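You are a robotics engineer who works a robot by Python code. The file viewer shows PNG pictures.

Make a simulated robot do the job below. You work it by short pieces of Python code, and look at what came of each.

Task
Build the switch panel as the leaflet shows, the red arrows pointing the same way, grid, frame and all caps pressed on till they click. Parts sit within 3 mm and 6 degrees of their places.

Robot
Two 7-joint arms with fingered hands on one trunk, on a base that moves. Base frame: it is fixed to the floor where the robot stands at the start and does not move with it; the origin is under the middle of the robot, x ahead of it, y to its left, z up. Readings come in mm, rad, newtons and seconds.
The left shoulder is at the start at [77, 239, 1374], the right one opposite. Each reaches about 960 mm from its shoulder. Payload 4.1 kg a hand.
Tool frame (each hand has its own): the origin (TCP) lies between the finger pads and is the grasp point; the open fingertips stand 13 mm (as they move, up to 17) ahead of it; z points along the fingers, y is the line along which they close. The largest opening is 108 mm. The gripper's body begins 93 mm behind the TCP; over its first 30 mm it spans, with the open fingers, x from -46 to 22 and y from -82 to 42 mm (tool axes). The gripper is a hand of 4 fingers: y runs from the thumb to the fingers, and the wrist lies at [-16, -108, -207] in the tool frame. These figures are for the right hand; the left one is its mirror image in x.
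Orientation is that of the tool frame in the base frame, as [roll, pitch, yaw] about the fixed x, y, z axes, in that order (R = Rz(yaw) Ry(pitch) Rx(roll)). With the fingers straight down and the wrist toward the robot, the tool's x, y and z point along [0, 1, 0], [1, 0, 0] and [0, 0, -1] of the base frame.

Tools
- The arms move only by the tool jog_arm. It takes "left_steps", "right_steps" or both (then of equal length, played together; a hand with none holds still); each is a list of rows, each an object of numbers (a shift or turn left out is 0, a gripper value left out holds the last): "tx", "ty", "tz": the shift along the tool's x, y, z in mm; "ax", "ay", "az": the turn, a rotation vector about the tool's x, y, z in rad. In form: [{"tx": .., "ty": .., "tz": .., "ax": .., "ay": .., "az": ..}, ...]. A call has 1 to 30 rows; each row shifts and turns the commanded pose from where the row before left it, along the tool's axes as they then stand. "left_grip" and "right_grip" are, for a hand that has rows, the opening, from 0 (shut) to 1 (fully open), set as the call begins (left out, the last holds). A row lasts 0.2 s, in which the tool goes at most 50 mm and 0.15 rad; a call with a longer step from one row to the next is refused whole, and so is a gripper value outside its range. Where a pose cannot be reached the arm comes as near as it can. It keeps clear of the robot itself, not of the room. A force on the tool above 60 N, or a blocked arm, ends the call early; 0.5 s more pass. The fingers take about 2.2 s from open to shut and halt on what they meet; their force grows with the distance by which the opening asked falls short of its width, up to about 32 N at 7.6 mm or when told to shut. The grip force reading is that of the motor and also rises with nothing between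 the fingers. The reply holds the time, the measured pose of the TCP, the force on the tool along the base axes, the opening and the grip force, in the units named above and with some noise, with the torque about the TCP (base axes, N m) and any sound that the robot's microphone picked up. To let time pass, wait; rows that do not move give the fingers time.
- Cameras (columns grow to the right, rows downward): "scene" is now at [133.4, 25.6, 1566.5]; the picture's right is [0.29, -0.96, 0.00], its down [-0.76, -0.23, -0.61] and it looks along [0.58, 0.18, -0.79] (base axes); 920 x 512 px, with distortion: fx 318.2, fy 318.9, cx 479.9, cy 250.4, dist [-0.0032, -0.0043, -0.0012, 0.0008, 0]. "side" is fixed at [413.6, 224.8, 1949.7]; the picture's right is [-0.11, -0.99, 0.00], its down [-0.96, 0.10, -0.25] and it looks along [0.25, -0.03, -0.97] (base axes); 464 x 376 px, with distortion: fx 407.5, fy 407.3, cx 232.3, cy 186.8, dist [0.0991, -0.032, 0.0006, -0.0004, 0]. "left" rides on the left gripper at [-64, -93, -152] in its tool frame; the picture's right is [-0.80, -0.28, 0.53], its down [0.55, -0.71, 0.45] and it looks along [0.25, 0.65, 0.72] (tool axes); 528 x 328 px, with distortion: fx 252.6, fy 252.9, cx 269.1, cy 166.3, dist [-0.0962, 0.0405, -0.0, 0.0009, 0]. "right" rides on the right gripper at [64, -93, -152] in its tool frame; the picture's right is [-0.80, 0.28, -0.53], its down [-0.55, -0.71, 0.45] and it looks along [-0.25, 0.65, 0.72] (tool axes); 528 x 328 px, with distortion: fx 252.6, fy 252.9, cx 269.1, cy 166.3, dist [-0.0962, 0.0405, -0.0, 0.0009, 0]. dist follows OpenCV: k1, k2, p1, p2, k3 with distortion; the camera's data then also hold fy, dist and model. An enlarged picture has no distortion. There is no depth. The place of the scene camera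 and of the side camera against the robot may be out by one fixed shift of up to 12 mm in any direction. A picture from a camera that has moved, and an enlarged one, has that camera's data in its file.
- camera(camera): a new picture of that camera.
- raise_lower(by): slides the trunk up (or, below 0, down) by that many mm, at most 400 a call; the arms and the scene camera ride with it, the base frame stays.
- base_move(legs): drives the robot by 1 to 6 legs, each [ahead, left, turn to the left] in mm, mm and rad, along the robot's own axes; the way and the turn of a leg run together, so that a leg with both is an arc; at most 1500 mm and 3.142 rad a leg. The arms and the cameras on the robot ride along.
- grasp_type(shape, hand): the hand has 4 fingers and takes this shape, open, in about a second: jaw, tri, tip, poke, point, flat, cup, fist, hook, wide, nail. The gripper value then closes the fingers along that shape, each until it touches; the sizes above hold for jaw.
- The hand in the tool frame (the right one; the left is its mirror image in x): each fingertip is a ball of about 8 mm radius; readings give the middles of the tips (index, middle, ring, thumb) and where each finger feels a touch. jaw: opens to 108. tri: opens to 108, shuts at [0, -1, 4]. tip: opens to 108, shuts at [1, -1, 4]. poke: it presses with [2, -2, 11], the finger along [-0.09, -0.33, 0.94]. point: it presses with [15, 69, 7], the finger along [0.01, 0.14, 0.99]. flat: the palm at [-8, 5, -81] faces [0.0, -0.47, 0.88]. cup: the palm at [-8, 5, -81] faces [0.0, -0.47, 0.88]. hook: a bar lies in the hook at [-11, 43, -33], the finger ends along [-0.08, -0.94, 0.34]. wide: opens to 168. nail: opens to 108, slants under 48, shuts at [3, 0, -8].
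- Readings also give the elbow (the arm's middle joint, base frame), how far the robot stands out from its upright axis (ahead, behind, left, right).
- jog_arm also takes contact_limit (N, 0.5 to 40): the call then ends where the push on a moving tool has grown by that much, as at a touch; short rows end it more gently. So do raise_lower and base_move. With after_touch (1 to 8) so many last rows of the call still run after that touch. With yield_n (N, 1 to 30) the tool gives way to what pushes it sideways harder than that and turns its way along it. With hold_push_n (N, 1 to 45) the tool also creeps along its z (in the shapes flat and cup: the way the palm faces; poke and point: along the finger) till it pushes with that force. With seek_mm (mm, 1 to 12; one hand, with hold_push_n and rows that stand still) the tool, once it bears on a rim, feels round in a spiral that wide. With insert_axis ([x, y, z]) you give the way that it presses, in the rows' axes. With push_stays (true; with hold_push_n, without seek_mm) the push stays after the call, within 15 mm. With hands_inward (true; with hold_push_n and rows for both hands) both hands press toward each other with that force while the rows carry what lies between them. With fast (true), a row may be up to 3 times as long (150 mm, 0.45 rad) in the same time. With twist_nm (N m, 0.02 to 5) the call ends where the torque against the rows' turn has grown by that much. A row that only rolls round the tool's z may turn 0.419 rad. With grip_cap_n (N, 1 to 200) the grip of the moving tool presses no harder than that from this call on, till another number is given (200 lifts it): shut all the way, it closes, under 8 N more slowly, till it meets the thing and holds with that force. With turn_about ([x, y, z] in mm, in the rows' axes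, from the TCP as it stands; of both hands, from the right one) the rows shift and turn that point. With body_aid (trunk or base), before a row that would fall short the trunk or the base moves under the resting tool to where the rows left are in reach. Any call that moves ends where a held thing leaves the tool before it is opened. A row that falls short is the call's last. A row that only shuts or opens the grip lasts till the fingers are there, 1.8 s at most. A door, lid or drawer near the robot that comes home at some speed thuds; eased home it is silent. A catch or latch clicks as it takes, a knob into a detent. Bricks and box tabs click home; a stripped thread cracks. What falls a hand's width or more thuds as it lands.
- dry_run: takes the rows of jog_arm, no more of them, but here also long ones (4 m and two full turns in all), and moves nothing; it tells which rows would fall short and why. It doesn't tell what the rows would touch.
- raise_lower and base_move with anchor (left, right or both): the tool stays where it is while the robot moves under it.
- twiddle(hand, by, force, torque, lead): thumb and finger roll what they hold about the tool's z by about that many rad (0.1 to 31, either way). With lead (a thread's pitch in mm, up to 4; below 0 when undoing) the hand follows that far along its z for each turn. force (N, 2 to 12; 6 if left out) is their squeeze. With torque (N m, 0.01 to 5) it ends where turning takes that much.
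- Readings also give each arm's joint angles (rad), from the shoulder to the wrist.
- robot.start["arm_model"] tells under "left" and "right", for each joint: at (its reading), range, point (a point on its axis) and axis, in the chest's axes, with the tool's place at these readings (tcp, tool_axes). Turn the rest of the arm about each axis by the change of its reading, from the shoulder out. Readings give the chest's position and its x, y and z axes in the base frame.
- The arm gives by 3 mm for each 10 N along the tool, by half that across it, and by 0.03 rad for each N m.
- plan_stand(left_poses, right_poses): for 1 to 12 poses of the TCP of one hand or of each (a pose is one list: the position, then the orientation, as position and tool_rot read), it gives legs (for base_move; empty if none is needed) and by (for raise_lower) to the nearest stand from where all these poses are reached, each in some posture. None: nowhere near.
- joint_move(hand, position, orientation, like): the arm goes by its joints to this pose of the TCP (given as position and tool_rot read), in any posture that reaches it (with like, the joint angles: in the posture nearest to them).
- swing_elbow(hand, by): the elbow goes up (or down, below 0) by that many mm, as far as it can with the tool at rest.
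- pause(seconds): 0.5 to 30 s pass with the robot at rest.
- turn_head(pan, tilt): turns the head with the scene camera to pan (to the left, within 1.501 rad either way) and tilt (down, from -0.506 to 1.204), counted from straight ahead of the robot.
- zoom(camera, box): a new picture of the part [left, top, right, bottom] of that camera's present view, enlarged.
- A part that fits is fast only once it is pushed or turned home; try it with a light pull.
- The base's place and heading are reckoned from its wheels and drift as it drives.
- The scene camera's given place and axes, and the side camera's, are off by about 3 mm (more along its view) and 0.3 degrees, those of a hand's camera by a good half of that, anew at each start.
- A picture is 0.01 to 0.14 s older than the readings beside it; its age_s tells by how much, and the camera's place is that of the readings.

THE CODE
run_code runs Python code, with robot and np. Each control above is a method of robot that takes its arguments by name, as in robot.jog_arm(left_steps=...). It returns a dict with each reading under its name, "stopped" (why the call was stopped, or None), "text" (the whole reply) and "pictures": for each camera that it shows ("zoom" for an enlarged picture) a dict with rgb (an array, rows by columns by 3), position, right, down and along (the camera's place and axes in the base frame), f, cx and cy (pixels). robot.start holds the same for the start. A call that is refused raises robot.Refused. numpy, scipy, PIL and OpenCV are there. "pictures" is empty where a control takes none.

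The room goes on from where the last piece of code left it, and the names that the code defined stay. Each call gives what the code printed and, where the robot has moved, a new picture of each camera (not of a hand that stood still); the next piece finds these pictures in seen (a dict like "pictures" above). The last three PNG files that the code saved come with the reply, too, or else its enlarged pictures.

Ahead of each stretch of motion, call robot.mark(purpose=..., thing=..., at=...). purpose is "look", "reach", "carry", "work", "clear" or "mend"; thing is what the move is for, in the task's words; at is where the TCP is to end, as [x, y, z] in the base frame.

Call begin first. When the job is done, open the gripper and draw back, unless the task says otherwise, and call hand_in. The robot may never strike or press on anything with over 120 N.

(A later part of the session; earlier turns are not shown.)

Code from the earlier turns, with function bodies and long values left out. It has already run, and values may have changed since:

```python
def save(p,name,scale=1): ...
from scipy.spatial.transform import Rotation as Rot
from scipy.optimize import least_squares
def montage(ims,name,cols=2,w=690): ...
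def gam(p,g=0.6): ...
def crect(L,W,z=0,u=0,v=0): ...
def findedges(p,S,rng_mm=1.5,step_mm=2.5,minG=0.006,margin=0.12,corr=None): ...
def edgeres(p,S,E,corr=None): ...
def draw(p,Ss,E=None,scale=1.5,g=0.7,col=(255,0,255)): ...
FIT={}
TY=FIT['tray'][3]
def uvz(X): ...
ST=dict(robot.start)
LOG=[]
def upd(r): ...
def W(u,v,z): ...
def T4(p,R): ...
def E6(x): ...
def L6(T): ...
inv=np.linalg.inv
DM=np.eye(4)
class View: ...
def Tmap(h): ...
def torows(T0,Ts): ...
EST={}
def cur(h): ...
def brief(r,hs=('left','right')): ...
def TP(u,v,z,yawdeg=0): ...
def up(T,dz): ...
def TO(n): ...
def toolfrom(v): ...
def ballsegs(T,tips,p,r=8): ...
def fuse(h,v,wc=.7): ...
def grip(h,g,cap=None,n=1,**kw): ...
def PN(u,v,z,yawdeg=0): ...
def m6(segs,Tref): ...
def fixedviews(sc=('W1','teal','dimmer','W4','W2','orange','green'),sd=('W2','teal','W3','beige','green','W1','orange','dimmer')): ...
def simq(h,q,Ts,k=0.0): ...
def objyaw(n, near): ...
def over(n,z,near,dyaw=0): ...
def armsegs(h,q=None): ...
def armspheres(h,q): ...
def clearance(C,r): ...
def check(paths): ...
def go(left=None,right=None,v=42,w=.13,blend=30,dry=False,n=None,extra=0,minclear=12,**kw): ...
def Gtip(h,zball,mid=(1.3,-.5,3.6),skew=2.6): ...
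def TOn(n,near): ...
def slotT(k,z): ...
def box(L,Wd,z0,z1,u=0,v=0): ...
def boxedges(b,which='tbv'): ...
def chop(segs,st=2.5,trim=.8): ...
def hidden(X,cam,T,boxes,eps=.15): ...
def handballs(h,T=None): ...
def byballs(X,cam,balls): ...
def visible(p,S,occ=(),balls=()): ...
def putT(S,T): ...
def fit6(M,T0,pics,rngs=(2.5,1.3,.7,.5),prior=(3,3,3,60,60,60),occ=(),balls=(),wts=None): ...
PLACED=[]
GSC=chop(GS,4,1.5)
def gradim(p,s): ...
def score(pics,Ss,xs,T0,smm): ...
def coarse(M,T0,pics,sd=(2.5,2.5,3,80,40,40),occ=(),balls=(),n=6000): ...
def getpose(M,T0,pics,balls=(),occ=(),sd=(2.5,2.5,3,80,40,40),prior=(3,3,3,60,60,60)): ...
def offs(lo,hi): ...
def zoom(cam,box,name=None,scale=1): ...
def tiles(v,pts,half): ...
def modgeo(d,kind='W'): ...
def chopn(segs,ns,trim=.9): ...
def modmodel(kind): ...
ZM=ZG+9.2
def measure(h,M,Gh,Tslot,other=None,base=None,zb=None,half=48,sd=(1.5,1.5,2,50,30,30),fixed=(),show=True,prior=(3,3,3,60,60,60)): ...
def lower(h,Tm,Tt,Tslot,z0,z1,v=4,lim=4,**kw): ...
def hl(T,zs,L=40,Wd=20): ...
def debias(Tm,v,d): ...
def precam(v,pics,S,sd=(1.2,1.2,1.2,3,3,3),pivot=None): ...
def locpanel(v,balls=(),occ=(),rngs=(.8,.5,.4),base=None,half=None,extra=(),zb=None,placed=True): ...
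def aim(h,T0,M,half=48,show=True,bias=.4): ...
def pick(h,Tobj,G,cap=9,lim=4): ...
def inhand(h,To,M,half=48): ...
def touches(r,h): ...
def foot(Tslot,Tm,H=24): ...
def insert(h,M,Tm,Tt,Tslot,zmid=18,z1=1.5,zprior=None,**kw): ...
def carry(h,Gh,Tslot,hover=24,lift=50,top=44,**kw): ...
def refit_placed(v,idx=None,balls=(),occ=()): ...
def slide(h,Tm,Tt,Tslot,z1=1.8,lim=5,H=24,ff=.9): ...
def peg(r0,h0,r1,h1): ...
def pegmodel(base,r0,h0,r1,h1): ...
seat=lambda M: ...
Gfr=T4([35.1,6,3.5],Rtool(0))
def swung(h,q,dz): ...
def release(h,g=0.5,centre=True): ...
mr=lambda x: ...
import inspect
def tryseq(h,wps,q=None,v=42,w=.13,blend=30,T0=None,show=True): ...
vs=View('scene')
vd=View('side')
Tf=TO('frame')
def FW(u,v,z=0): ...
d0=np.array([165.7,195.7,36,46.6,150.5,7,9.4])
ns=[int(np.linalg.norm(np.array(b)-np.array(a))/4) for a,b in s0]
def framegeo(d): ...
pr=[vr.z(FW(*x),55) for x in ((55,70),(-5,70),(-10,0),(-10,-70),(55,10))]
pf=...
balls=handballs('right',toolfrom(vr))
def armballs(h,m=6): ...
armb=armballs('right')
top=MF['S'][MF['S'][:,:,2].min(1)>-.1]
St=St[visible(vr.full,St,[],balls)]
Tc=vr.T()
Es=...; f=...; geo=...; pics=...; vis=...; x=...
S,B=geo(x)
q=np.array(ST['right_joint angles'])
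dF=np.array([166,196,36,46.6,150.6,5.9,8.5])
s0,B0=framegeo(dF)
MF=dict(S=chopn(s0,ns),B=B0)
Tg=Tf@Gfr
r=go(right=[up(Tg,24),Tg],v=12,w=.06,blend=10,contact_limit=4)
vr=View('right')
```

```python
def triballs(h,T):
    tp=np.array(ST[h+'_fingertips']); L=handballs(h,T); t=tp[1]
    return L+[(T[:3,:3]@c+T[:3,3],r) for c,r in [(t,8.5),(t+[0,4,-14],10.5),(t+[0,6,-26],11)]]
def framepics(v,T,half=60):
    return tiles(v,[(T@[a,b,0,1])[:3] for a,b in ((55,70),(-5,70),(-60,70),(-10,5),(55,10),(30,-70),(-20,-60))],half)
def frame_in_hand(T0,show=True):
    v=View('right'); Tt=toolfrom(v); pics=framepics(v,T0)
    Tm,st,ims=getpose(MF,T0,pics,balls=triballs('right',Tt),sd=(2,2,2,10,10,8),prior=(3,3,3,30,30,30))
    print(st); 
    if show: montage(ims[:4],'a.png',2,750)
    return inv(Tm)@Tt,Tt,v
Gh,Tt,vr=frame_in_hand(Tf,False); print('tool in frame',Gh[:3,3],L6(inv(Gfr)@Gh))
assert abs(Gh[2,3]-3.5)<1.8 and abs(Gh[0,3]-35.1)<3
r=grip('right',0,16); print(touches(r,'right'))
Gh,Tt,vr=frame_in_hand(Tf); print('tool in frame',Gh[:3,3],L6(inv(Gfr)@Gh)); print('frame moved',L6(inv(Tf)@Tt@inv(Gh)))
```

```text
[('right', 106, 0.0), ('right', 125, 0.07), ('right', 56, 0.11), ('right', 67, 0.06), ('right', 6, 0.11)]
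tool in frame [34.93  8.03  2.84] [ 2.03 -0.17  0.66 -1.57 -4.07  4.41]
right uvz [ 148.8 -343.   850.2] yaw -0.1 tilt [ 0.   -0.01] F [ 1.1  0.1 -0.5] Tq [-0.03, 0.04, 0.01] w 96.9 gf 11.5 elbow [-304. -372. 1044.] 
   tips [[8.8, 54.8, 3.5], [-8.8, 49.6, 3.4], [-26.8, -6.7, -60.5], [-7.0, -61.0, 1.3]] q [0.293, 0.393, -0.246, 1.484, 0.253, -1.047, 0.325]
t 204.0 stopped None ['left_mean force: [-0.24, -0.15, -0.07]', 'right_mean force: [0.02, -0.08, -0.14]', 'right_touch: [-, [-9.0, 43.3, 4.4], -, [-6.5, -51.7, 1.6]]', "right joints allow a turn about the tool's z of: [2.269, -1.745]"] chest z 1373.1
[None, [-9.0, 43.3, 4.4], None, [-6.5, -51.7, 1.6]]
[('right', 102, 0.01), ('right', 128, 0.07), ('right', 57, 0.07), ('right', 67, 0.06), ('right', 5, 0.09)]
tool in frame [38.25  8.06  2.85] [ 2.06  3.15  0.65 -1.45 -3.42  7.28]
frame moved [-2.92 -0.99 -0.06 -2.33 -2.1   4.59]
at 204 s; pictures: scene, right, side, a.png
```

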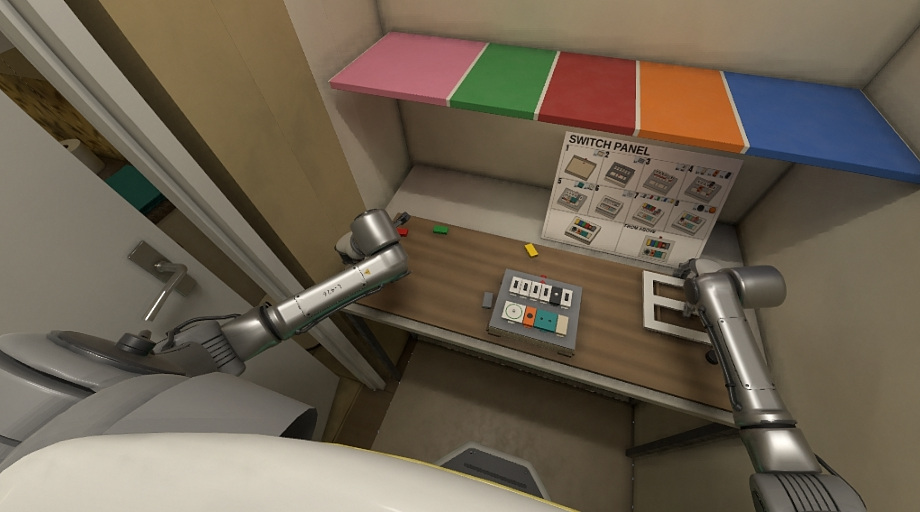

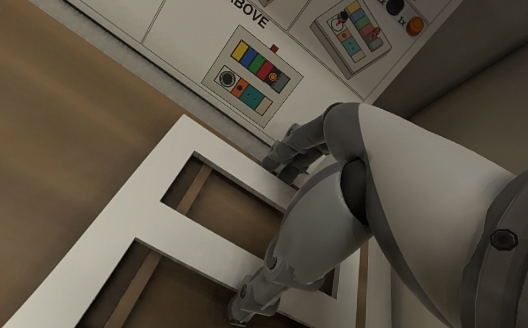

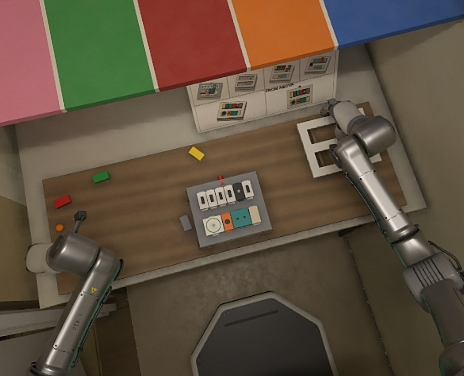

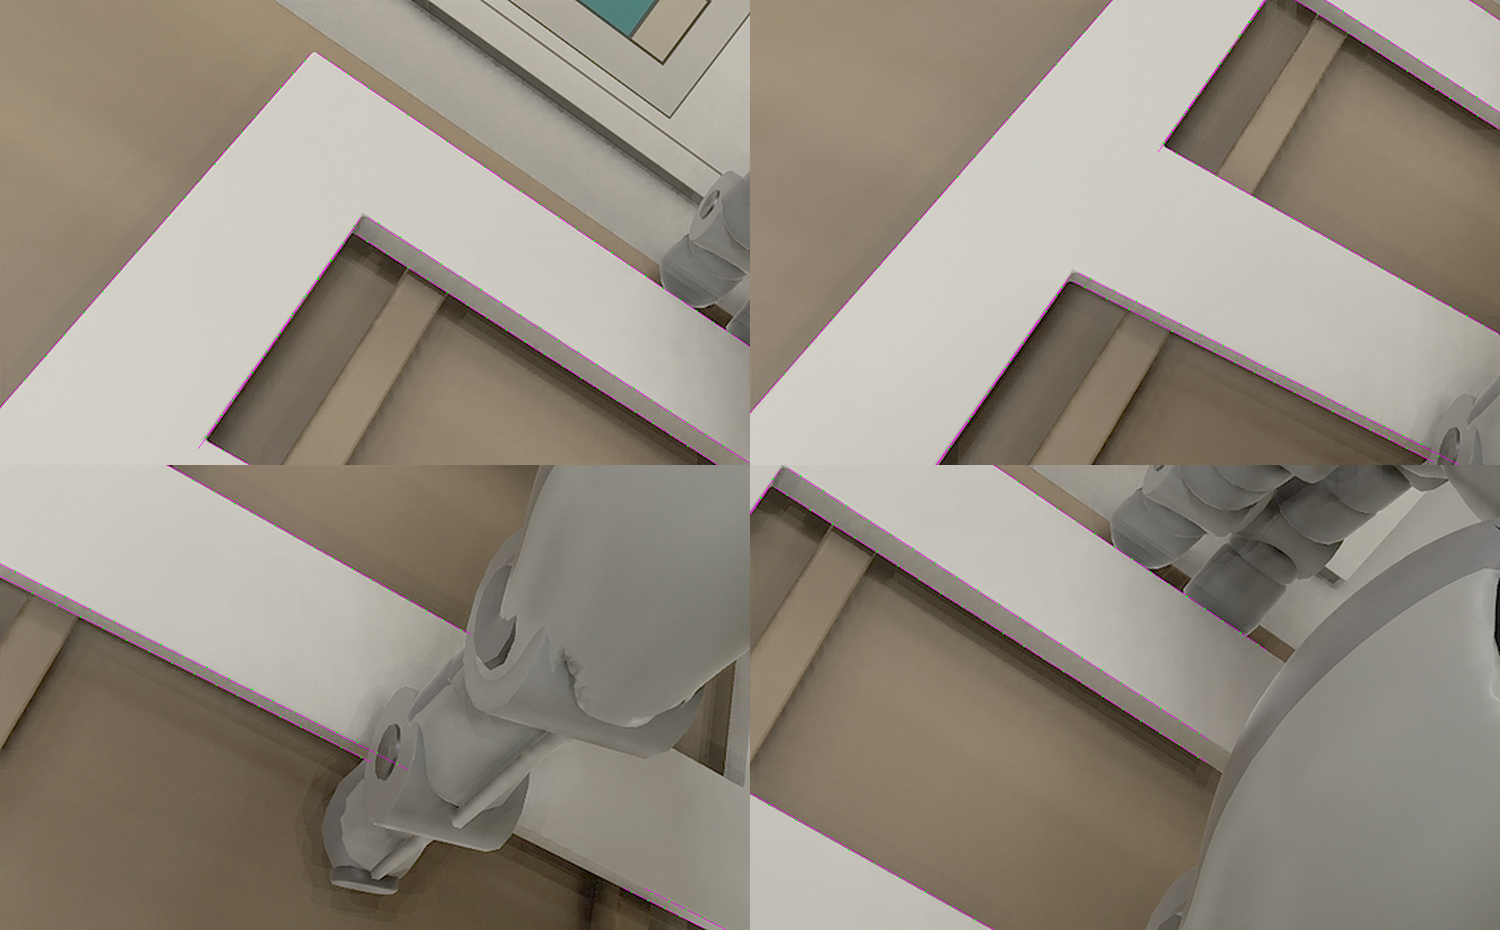

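```python
for l in LOG:
    if l.get('left_shape')=='tri' and l.get('left_gripper_width',0)>60:
        print(l['time_s'],l['left_gripper_width'],l['left_gripper_force'],l['left_fingertips'],[x for x in l['text'].split('\n') if x.startswith('left_touch')])
r=grip('right',0,18,n=2); print(touches(r,'right'))
```

```text
4.2 105.6 0.0 [[-10.1, 61.3, 4.5], [9.0, 61.8, 3.3], [26.5, -8.6, -56.0], [6.7, -61.1, 2.4]] []
8.3 105.4 0.2 [[-10.1, 61.3, 4.5], [9.0, 61.8, 3.3], [27.6, -8.1, -59.9], [6.7, -61.1, 2.4]] []
10.2 105.4 0.1 [[-10.1, 61.3, 4.5], [9.0, 61.8, 3.3], [27.6, -8.1, -59.9], [6.7, -61.1, 2.4]] []
11.3 97.7 15.6 [[-9.1, 54.0, 5.4], [9.3, 54.0, 4.2], [27.3, -6.9, -62.4], [7.6, -56.0, 3.7]] ['left_touch: [[-8.9, 49.2, 2.0], [9.7, 49.0, 4.5], -, [5.8, -49.9, 0.9]]']
16.2 97.1 16.1 [[-10.4, 54.2, 4.9], [9.1, 54.1, 4.3], [27.6, -3.8, -71.3], [7.6, -56.0, 3.7]] ['left_touch: [[-9.6, 49.2, 3.1], [8.8, 48.4, 3.8], -, [6.1, -49.9, 0.6]]']
18.5 95.9 16.5 [[-10.4, 54.2, 4.9], [9.1, 54.1, 4.3], [27.6, -3.8, -71.3], [7.6, -56.0, 3.7]] ['left_touch: [[-9.4, 50.9, 3.8], [8.6, 48.8, 3.9], -, [5.7, -50.7, 1.3]]']
20.1 105.1 0.0 [[-8.6, 61.7, 3.8], [8.6, 62.0, 3.7], [27.2, -7.2, -60.2], [7.0, -61.4, 1.9]] []
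21.6 104.2 0.0 [[-9.2, 60.9, 4.9], [8.6, 62.0, 3.7], [27.2, -7.2, -60.2], [7.0, -61.4, 1.9]] []
right uvz [ 148.8 -342.9  850.3] yaw -0.1 tilt [ 0.   -0.01] F [ 0.7 -0.8  0.8] Tq [0.03, -0.01, 0.06] w 94.9 gf 18.2 elbow [-304. -372. 1044.] 
   tips [[9.2, 51.4, 4.6], [-10.2, 51.2, 3.5], [-27.1, -6.6, -67.7], [-6.5, -55.9, 3.1]] q [0.293, 0.393, -0.246, 1.484, 0.251, -1.045, 0.325]
t 204.9 stopped None ['left_mean force: [0.15, -0.07, -0.09]', 'right_mean force: [-0.57, 0.21, 0.52]', 'right_touch: [[9.0, 46.3, 5.7], [-9.4, 46.1, 4.0], -, [-5.7, -49.8, 1.0]]', "right joints allow a turn about the tool's z of: [2.269, -1.745]"] chest z 1373.1
[[9.0, 46.3, 5.7], [-9.4, 46.1, 4.0], None, [-5.7, -49.8, 1.0]]
at 205 s; pictures: scene, side
```

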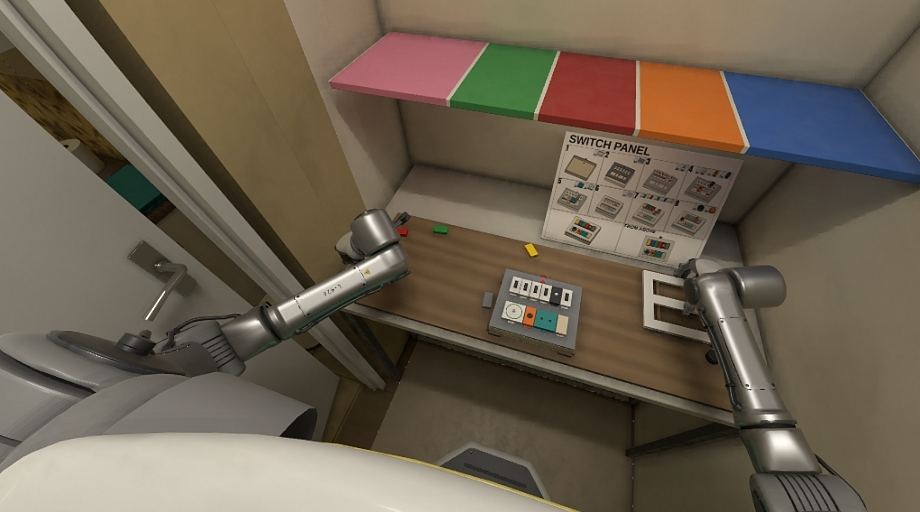

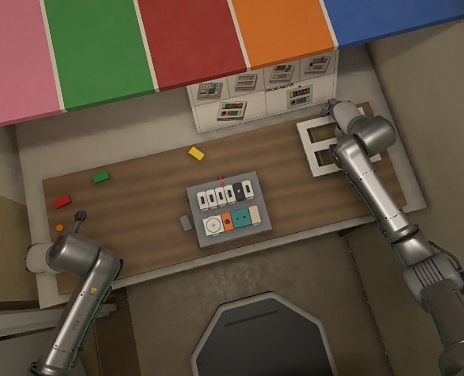

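```python
for (T,M),k in zip(PLACED,[1,2,3,4,6,5,'orange','beige','teal','dimmer']): print(k,L6(inv(slotT(k,ZM))@T).round(2))
print('grid',uvz(FIT['grid'][:3]),np.degrees(FIT['grid'][3]-TY))
Gh,Tt,vr=frame_in_hand(Tt@inv(Gh),False); print('tool in frame',Gh[:3,3],L6(inv(Gfr)@Gh)); EST['right']=Tt
TGR=TO('grid'); TGR0=TGR.copy(); TGR0[2,3]=0
def frameT(u0,v0,zc,tilt=6): return TGR0@T4([u0,v0,zc],Rot.from_rotvec([0,np.radians(tilt),0]).as_matrix())
Th=frameT(1.1,0,893)@Gh; T0=cur('right')
robot.mark(purpose='carry',thing='frame',at=list((DM@frameT(1.1,0,883.3)@Gh)[:3,3]))
r=go(right=[up(T0,64),up(Th,20),Th],v=32,w=.08,blend=[26,14],extra=2); print(touches(r,'right'))
```

```text
1 [  0.3    0.01   0.01  -0.09   0.03 -12.06]
2 [-0.13  0.43 -0.01 -0.08  0.05  0.03]
3 [ 0.15  0.35 -0.01  0.01  0.05 -7.88]
4 [-0.17  0.18 -0.    0.02  0.02 -0.09]
6 [ 0.58 -0.22 -0.   -0.02  0.03 -1.37]
5 [ 0.49 -0.01  0.   -0.02  0.06  7.69]
orange [-0.22  0.06  0.    0.02  0.03  2.35]
beige [-0.22  0.08 -0.    0.05 -0.09 -9.94]
teal [ 0.39  0.04 -0.   -0.04  0.04 -4.07]
dimmer [-0.38  0.59  0.    0.03  0.02  3.18]
grid [ -0.04   0.11 865.3 ] 0.0
[('right', 107, 0.01), ('right', 118, 0.07), ('right', 57, 0.06), ('right', 64, 0.06), ('right', 7, 0.13)]
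tool in frame [36.21  7.93  3.  ] [ 1.93  1.11  0.5  -3.06 -4.06  7.19]
16 rows; clear {'-err': 0, 'rightwall': 72, 'leaflet0': 54, 'leaflet1': 55, 'leaflet2': 69} {'right': ([0.33, -0.01, -0.74, 1.64, -0.19, -1.51, 0.84], [-302.0, -210.0, 1018.0])} 
right reading - plan (tool axes) [-0.5 -3.5 -1.3 -0.6  6.  -6.8]
right uvz [ 34.    7.5 893.9] yaw -0.0 tilt [-0.1  0. ] F [-0.6 -0.5 -0.2] Tq [0.01, 0.0, -0.01] w 94.4 gf 18.2 elbow [-246. -279. 1043.] 
   tips [[10.7, 50.6, 4.5], [-8.9, 50.9, 3.7], [-28.2, -4.1, -70.4], [-6.5, -55.9, 3.1]] q [0.482, 0.208, -0.99, 1.723, 0.021, -1.539, 1.136]
t 209.0 stopped None ['left_mean force: [0.03, -0.1, 0.31]', 'right_mean force: [0.05, 0.43, -1.11]', 'right_touch: [[9.7, 44.4, 4.6], [-9.4, 46.2, 4.2], -, [-6.2, -50.7, 2.3]]', "right joints allow a turn about the tool's z of: [0.873, -4.189]"] chest z 1372.4
[[9.7, 44.4, 4.6], [-9.4, 46.2, 4.2], None, [-6.2, -50.7, 2.3]]
at 209 s; pictures: scene, right, side, 893_zoom.png, 894_zoom.png, 895_zoom.png
```

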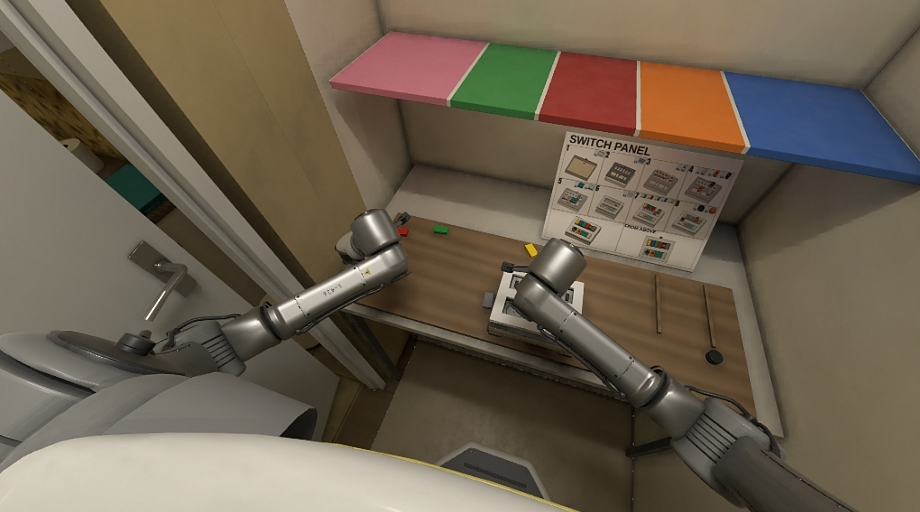

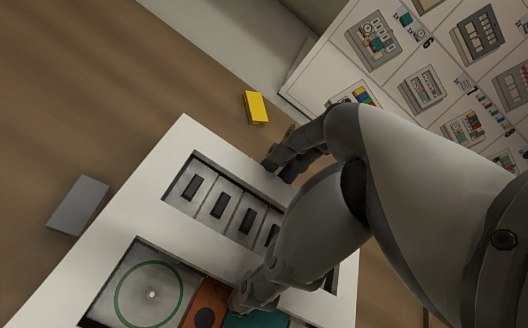

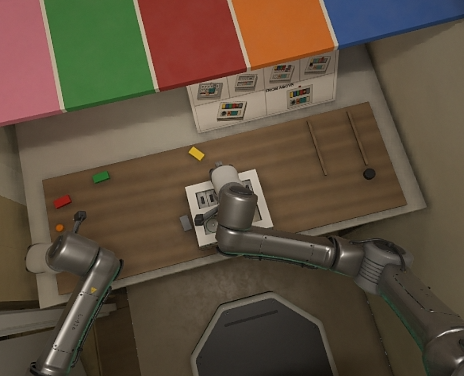

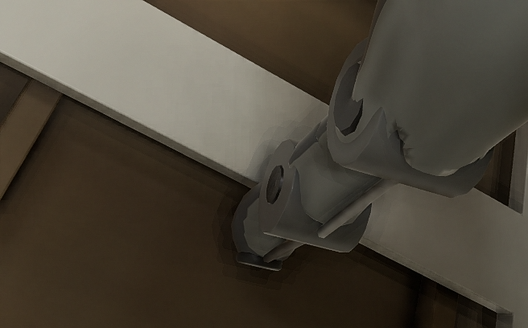

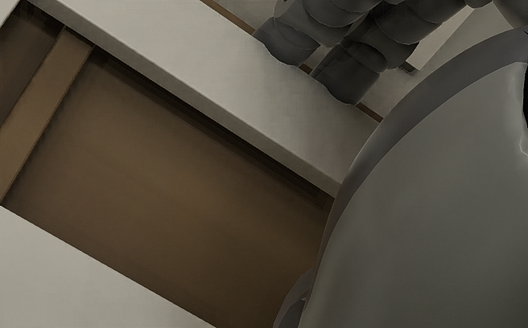

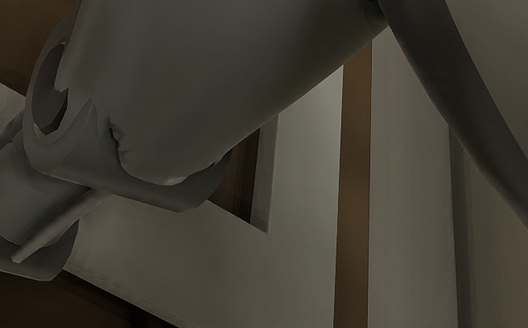

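```python
def joint(v,M,T0,picsH,picsF,balls,ballsF,Sw,occW,rngs=(1.5,.8,.5,.4),camprior=(3,3,3,6,6,6),prior=(3,3,3,30,30,30),extraW=()):
    """held part (M,T0) and the hand camera's pose together; Sw: world segments"""
    Tc=v.T(); x=np.zeros(12)
    for rg in rngs:
        v.sh['T']=Tc@E6(x[6:]); T=T0@E6(x[:6]); S=putT(M['S'],T); oc=[(T,M['B'])]
        itM=[(p,visible(p,S,oc+list(occW),balls if p['cam']==v.cam else ballsF)) for p in picsH+picsF]; EM=[findedges(p,S[m],rg,9) for p,m in itM]
        itW=[(p,Sw[visible(p,Sw,oc+list(occW),balls)]) for p in picsH]+list(extraW); EW=[findedges(p,s,min(rg,.8),9) for p,s in itW]
        def f(x,parts=False):
            v.sh['T']=Tc@E6(x[6:]); S=putT(M['S'],T0@E6(x[:6]))
            a=[edgeres(p,S[m],E) if len(E) else np.zeros(0) for (p,m),E in zip(itM,EM)]; b=[edgeres(p,s,E) if len(E) else np.zeros(0) for (p,s),E in zip(itW,EW)]
            if parts: return a,b
            return np.concatenate(a+b+[x[:6]/np.array(prior)*.2,x[6:]/np.array(camprior)*.2])
        x=least_squares(f,x,loss='cauchy',f_scale=max(.12,rg/5),x_scale='jac').x
    a,b=f(x,True); T=T0@E6(x[:6]); S=putT(M['S'],T)
    print('part',[(p['cam'][:2],len(r_),round(float(np.median(np.abs(r_))),2)) for (p,m),r_ in zip(itM,a) if len(r_)],'world',[(len(r_),round(float(np.median(np.abs(r_))),2)) for r_ in b if len(r_)])
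    ims=[draw(p,[S[m]]+([itW[i][1]] if i<len(picsH) else []),np.concatenate([EM[i]]+([EW[i]] if i<len(picsH) else [])),scale=1.5,g=.55) for i,(p,m) in enumerate(itM)]
    return T,ims
def modS(): return np.concatenate([putT(M['S'],T) for T,M in PLACED])
def modOcc(): return [(T,M['B']) for T,M in PLACED]
def frame_vs_panel(Gh,fixed=True,show=True):
    v=View('right'); Tt=toolfrom(v); T0=Tt@inv(Gh); balls=triballs('right',Tt); pics=framepics(v,T0)
    Tm,st,_=getpose(MF,T0,pics,balls=balls,sd=(1,1,1,6,6,5),prior=(3,3,3,30,30,30)); Gh=inv(Tm)@Tt
    Sw=modS(); Sv=Sw[visible(v.full,Sw,[(Tm,MF['B'])]+modOcc(),balls)]
    precam(v,pics,Sv,sd=(1.5,1.5,1.5,3,3,3)); v.locate([(p,Sv) for p in pics],rngs=(.8,.5),step=9)
    Tt=toolfrom(v); T0=Tt@inv(Gh); balls=triballs('right',Tt); Tc=v.T()
    T1,ims=joint(v,MF,T0,pics,[],balls,[],Sw,modOcc(),rngs=(.6,.4)); print('hand cam only',L6(inv(TGR0)@T1).round(2))
    if fixed:
        vd=View('side'); vs=View('scene'); P=lambda a,b:(T1@[a,b,0,1])[:3]
        pf=[vd.z(P(a,b),70) for a,b in((55,70),(-55,70),(55,-70),(-45,-70))]
        T1,ims=joint(v,MF,T1,pics,pf,balls,armballs('right',2)+balls,Sw,modOcc(),rngs=(1.2,.7,.4)); print('with side   ',L6(inv(TGR0)@T1).round(2))
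    Tt=toolfrom(v); print('cam-reading',L6(inv(Tmap('right'))@Tt).round(1),'tool in frame',(inv(T1)@Tt)[:3,3])
    if show: montage(ims[:2]+ims[3:5],'a.png',2,750); montage(ims[-4:],'b.png',2,650)
    return T1,Tt,v
Tm,Tt,vr=frame_vs_panel(Gh)
```

```text
part [('ri', 107, 0.06), ('ri', 124, 0.07), ('ri', 58, 0.13), ('ri', 66, 0.1), ('ri', 5, 0.11)] world [(241, 0.12), (468, 0.09), (285, 0.12), (359, 0.16), (20, 0.28)]
hand cam only [ -0.41   1.08 893.13  -0.61  96.65  10.07]
part [('ri', 106, 0.05), ('ri', 121, 0.2), ('ri', 58, 0.23), ('ri', 65, 0.08), ('ri', 2, 0.27), ('si', 72, 0.19), ('si', 27, 0.08), ('si', 44, 0.11), ('si', 20, 0.05)] world [(205, 0.11), (434, 0.08), (282, 0.13), (341, 0.16), (20, 0.24)]
with side    [ -0.89   0.68 894.65   3.76 105.87  11.6 ]
cam-reading [ 1.5  2.   0.8 -4.5  0.2  1.9] tool in frame [36.96  7.83  2.16]
at 209 s; pictures: a.png, b.png
```

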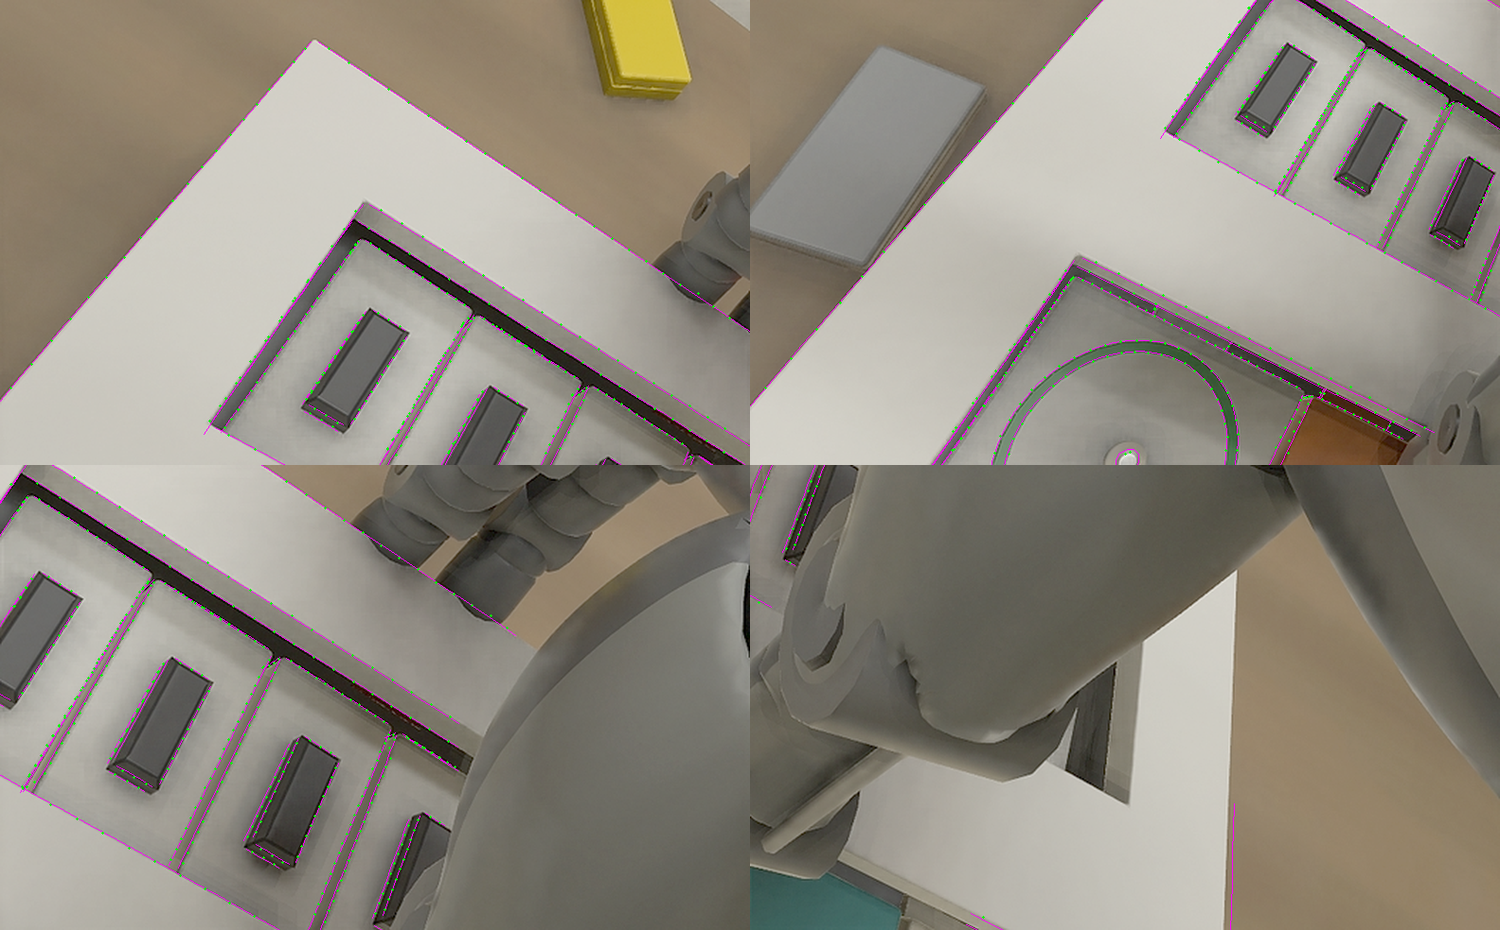

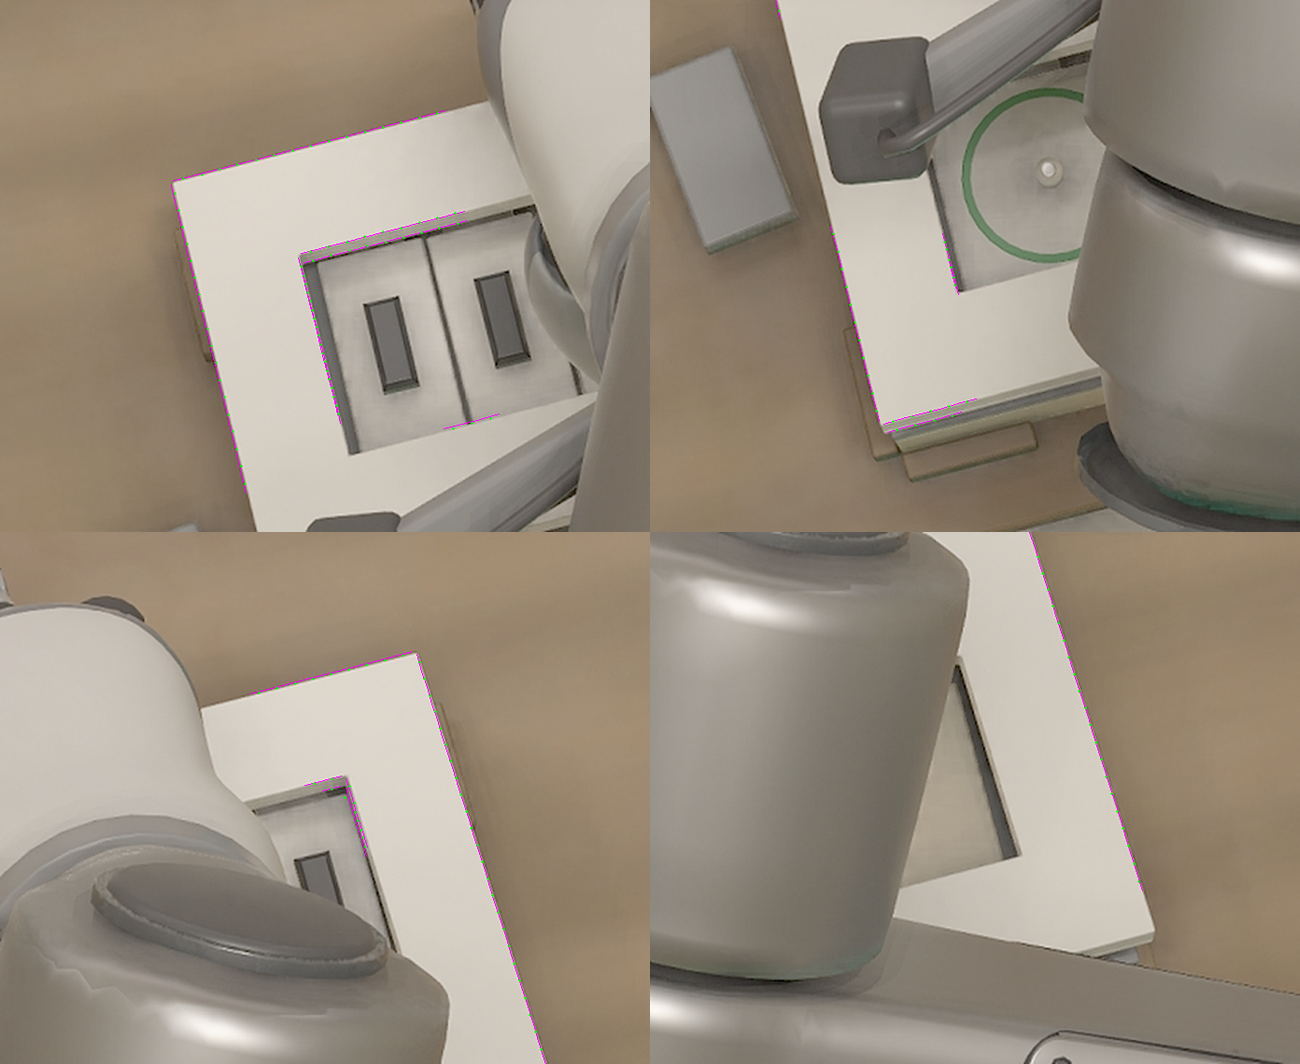

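```python
def jointN(views,M,T0,pics,ballsD,Sw,occW,rngs=(1.5,.8,.5,.4),camprior=None,prior=(3,3,3,30,30,30),geo=None,d0=None,dprior=None,verbose=True):
    """held part and several cameras' poses together. pics: list of zooms; ballsD: cam->balls"""
    cp={'left':(3,3,3,6,6,6),'right':(3,3,3,6,6,6),'side':(.5,.5,.5,.4,.4,.4),'scene':(2,2,2,2,2,2)}; cp.update(camprior or {})
    Tc=[v.T() for v in views]; n=len(views); nd=0 if geo is None else len(d0); x=np.zeros(6+6*n+nd)
    def setx(x):
        for i,v in enumerate(views): v.sh['T']=Tc[i]@E6(x[6+6*i:12+6*i])
        Mm=M if geo is None else geo(d0+x[6+6*n:]); T=T0@E6(x[:6]); return T,putT(Mm['S'],T),Mm['B']
    pr=np.concatenate([prior]+[cp[v.cam] for v in views]+([dprior] if nd else []))
    for rg in rngs:
        T,S,B=setx(x); oc=[(T,B)]+list(occW)
        mM=[visible(p,S,oc,ballsD[p['cam']]) for p in pics]; EM=[findedges(p,S[m],rg,9) for p,m in zip(pics,mM)]
        sW=[Sw[visible(p,Sw,oc,ballsD[p['cam']])] for p in pics]; EW=[findedges(p,s,min(rg,.9),9) for p,s in zip(pics,sW)]
        def f(x,parts=False):
            T,S,B=setx(x)
            a=[edgeres(p,S[m],E) if len(E) else np.zeros(0) for p,m,E in zip(pics,mM,EM)]; b=[edgeres(p,s,E) if len(E) else np.zeros(0) for p,s,E in zip(pics,sW,EW)]
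            return (a,b) if parts else np.concatenate(a+b+[x/pr*.2])
        x=least_squares(f,x,loss='cauchy',f_scale=max(.12,rg/5),x_scale='jac').x
    a,b=f(x,True); T,S,B=setx(x); md=lambda r_:round(float(np.median(np.abs(r_))),2) if len(r_) else None
    if verbose: print([(p['cam'][:2],len(r1),md(r1),len(r2),md(r2)) for p,r1,r2 in zip(pics,a,b)])
    ims=[draw(p,[S[m],s],np.concatenate([E1,E2]),scale=1.5,g=.55) for p,m,s,E1,E2 in zip(pics,mM,sW,EM,EW)]
    return T,ims,x
def shrink(balls,d): return [(c,r_-d) for c,r_ in balls]
def frame_geo(d): s,B=framegeo(d); return dict(S=chopn(s,ns),B=B)
vd=View('side'); P_=lambda a,b:(Tm@[a,b,0,1])[:3]
pics=framepics(vr,Tm)+[vr.z(P_(-5,-85),45),vr.z(P_(-45,40),45)]+[vd.z(P_(a,b),70) for a,b in((55,70),(-55,70),(55,-70),(-45,-70))]
hb=triballs('right',Tt); hb2=hb[:6]+shrink(hb[6:10],5)+hb[10:]
bd={'right':hb2,'side':armballs('right',-8)}
Sw=np.concatenate([modS(),putT(GSC,TO('grid'))])
T2,ims,x=jointN([vr,vd],MF,Tm,pics,bd,Sw,modOcc(),rngs=(2,1.2,.7,.5)); print(L6(inv(TGR0)@T2).round(2),x[6:].round(2))
T3_,ims,x=jointN([vr,vd],MF,T2,pics,bd,Sw,modOcc(),rngs=(1.5,.8,.5),geo=frame_geo,d0=dF,dprior=(1,1,.3,.5,1,.5,.5)); print(L6(inv(TGR0)@T3_).round(2),x[6:18].round(2),dF+x[18:])
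print(len(pics)); montage([ims[i] for i in (1,len(pics)-6,len(pics)-5,len(pics)-4)],'a.png',2,750)
```

```text
[('ri', 107, 0.06, 249, 0.12), ('ri', 122, 0.08, 474, 0.09), ('ri', 67, 0.17, 323, 0.13), ('ri', 70, 0.11, 374, 0.16), ('ri', 16, 0.06, 37, 0.24), ('ri', 31, 0.07, 29, 0.1), ('ri', 73, 0.1, 339, 0.1), ('si', 99, 0.07, 249, 0.08), ('si', 65, 0.07, 93, 0.08), ('si', 65, 0.14, 40, 0.15), ('si', 37, 0.07, 7, 0.31)]
[ -0.38   1.04 893.38   0.23 100.32  10.51] [-0.32 -0.79  0.12 -3.77  1.21 -2.26 -0.56  0.1  -0.17  0.47 -0.07 -1.47]
[('ri', 107, 0.06, 249, 0.12), ('ri', 122, 0.06, 474, 0.1), ('ri', 67, 0.06, 324, 0.13), ('ri', 70, 0.05, 375, 0.16), ('ri', 16, 0.06, 36, 0.24), ('ri', 31, 0.03, 29, 0.1), ('ri', 73, 0.06, 339, 0.1), ('si', 99, 0.01, 252, 0.08), ('si', 65, 0.07, 93, 0.08), ('si', 64, 0.06, 40, 0.11), ('si', 36, 0.08, 8, 0.07)]
[ -0.33   0.87 893.    -0.4   98.04  10.56] [-0.23 -0.03 -0.02 -0.06  1.03 -0.51  0.17 -0.   -1.91  0.11 -0.04 -0.03] [166.18 196.45  36.09  47.04 151.15   6.36   8.56]
11
at 209 s; pictures: a.png
```

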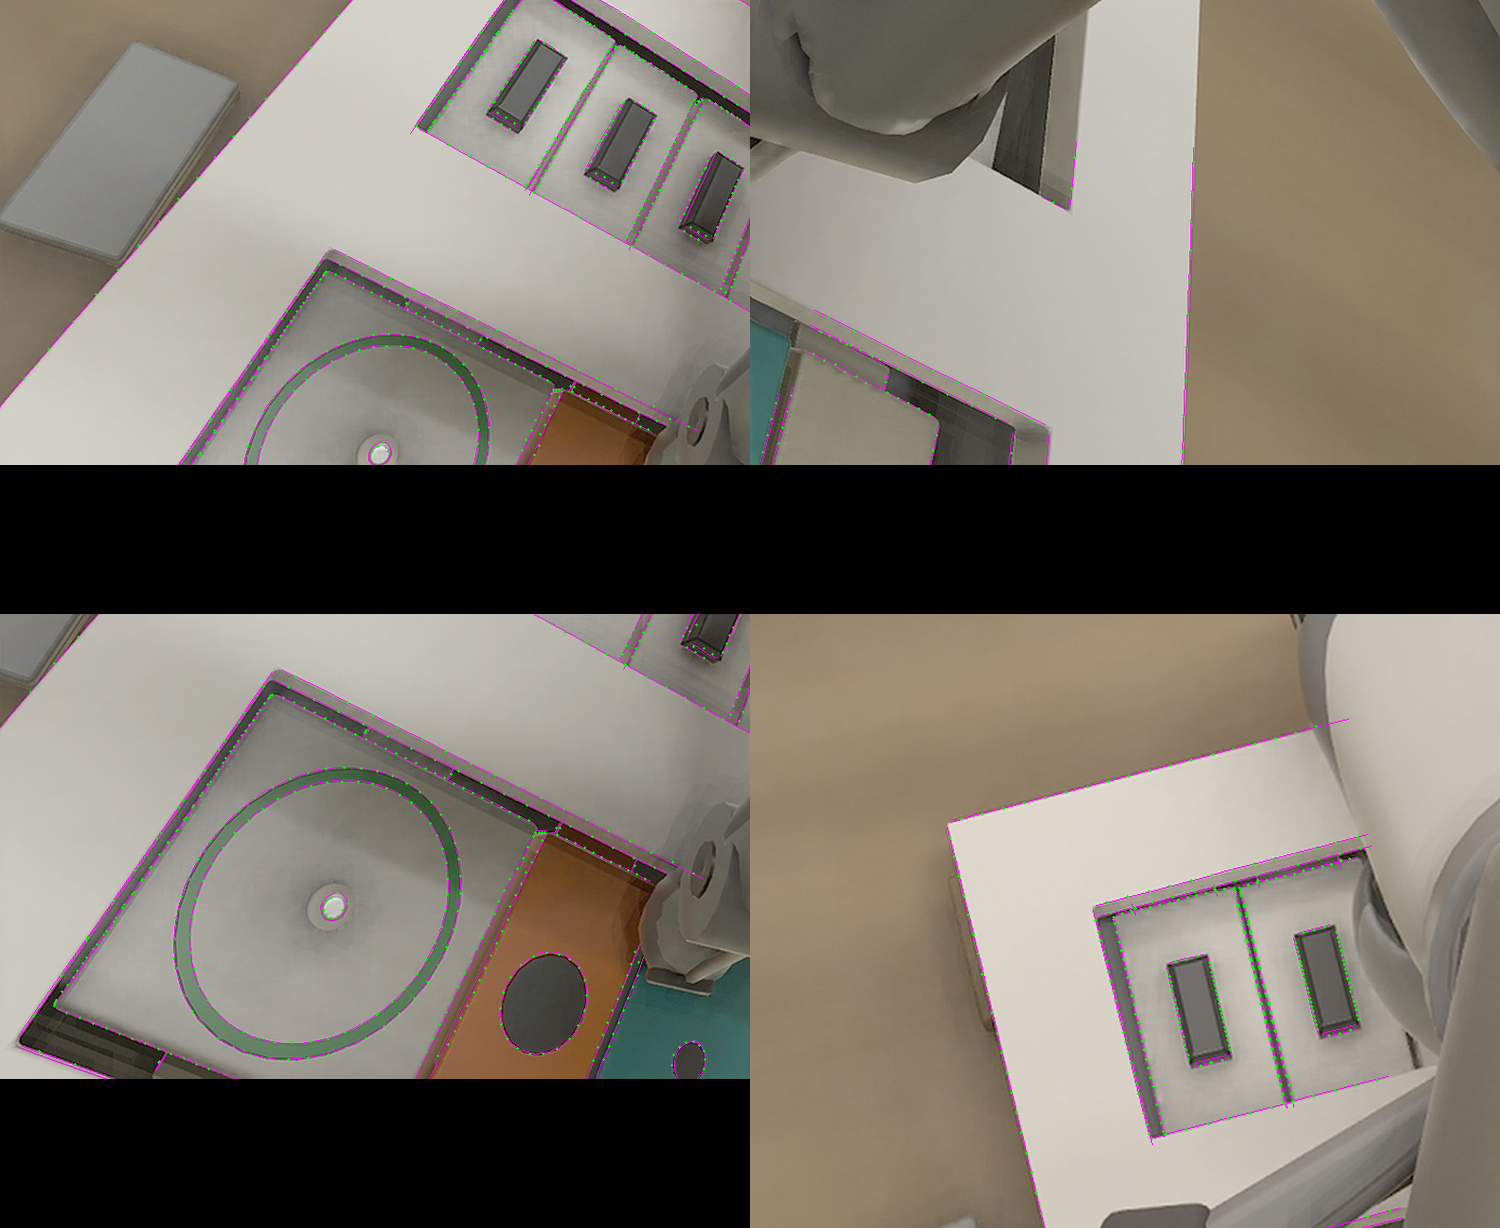

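```python
dF=np.array([166.1,196.2,36.03,47,151,6.3,8.55]); MF=frame_geo(dF)
def measure_frame(Gh,show=True):
    v=View('right'); vd=View('side'); Tt=toolfrom(v); T0=Tt@inv(Gh); P_=lambda a,b:(T0@[a,b,0,1])[:3]
    hb=triballs('right',Tt); hb2=hb[:6]+shrink(hb[6:10],5)+hb[10:]
    pics=framepics(v,T0)+[v.z(P_(-5,-85),45),v.z(P_(-45,40),45)]
    Tm,st,_=getpose(MF,T0,pics,balls=hb2,sd=(.7,.7,.7,4,4,4),prior=(3,3,3,30,30,30)); Gh=inv(Tm)@Tt
    Sv=Sw[visible(v.full,Sw,[(Tm,MF['B'])]+modOcc(),hb2)]
    precam(v,pics,Sv,sd=(1.5,1.5,1.5,3,3,3)); v.locate([(p,Sv) for p in pics],rngs=(.8,.5),step=9)
    Tt=toolfrom(v); T0=Tt@inv(Gh); hb=triballs('right',Tt); hb2=hb[:6]+shrink(hb[6:10],5)+hb[10:]
    pics+=[vd.z(P_(a,b),70) for a,b in((55,70),(-55,70),(55,-70),(-45,-70))]
    T,ims,x=jointN([v,vd],MF,T0,pics,{'right':hb2,'side':armballs('right',-8)},Sw,modOcc(),rngs=(1.2,.7,.5))
    Tt=toolfrom(v); print('frame',L6(inv(TGR0)@T).round(2),'side shift',x[12:].round(2),'cam-reading',L6(inv(Tmap('right'))@Tt).round(1),'tool in frame',(inv(T)@Tt)[:3,3])
    if show: montage([ims[i] for i in (1,len(pics)-6,len(pics)-5,len(pics)-4)],'a.png',2,750)
    return T,Tt,v
Tm=T3_; Tt=toolfrom(vr); Gh=inv(Tm)@Tt; EST['right']=Tt
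r=go(right=[frameT(1.2,.15,888.6,5.8)@Gh],v=3,w=.01,extra=1); print(touches(r,'right'))
Tm,Tt,vr=measure_frame(Gh)
```

```text
right reading - plan (tool axes) [-1.1  0.8 -0.6 -2.2  2.4 -3.4]
right uvz [ 38.4   6.9 889. ] yaw -0.6 tilt [-0.1  0. ] F [ 0.6 -0.5 -1. ] Tq [-0.01, -0.03, -0.01] w 94.4 gf 17.5 elbow [-247. -279. 1046.] 
   tips [[10.7, 50.6, 4.5], [-8.9, 50.9, 3.7], [-28.2, -4.1, -70.4], [-6.5, -55.9, 3.1]] q [0.48, 0.206, -0.988, 1.705, 0.016, -1.525, 1.141]
t 210.5 stopped None ['right_touch: [[10.5, 45.8, 5.6], [-9.0, 46.0, 4.0], -, [-6.7, -49.3, 1.4]]', "right joints allow a turn about the tool's z of: [1.047, -4.189]"] chest z 1372.4
[[10.5, 45.8, 5.6], [-9.0, 46.0, 4.0], None, [-6.7, -49.3, 1.4]]
[('ri', 106, 0.05, 224, 0.09), ('ri', 118, 0.06, 438, 0.11), ('ri', 65, 0.06, 309, 0.11), ('ri', 70, 0.06, 354, 0.13), ('ri', 16, 0.06, 35, 0.3), ('ri', 31, 0.04, 33, 0.03), ('ri', 72, 0.06, 320, 0.1), ('si', 96, 0.07, 270, 0.08), ('si', 66, 0.01, 98, 0.15), ('si', 65, 0.07, 44, 0.08), ('si', 36, 0.01, 8, 0.16)]
frame [  1.95  -0.16 888.48   3.13  99.04   2.32] side shift [-0.41 -0.27 -1.4   0.14  0.   -0.62] cam-reading [ 0.9  0.1  0.8 -1.7 -0.8  0.8] tool in frame [36.41  7.74  3.3 ]
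at 210 s; pictures: scene, right, side, a.png
```

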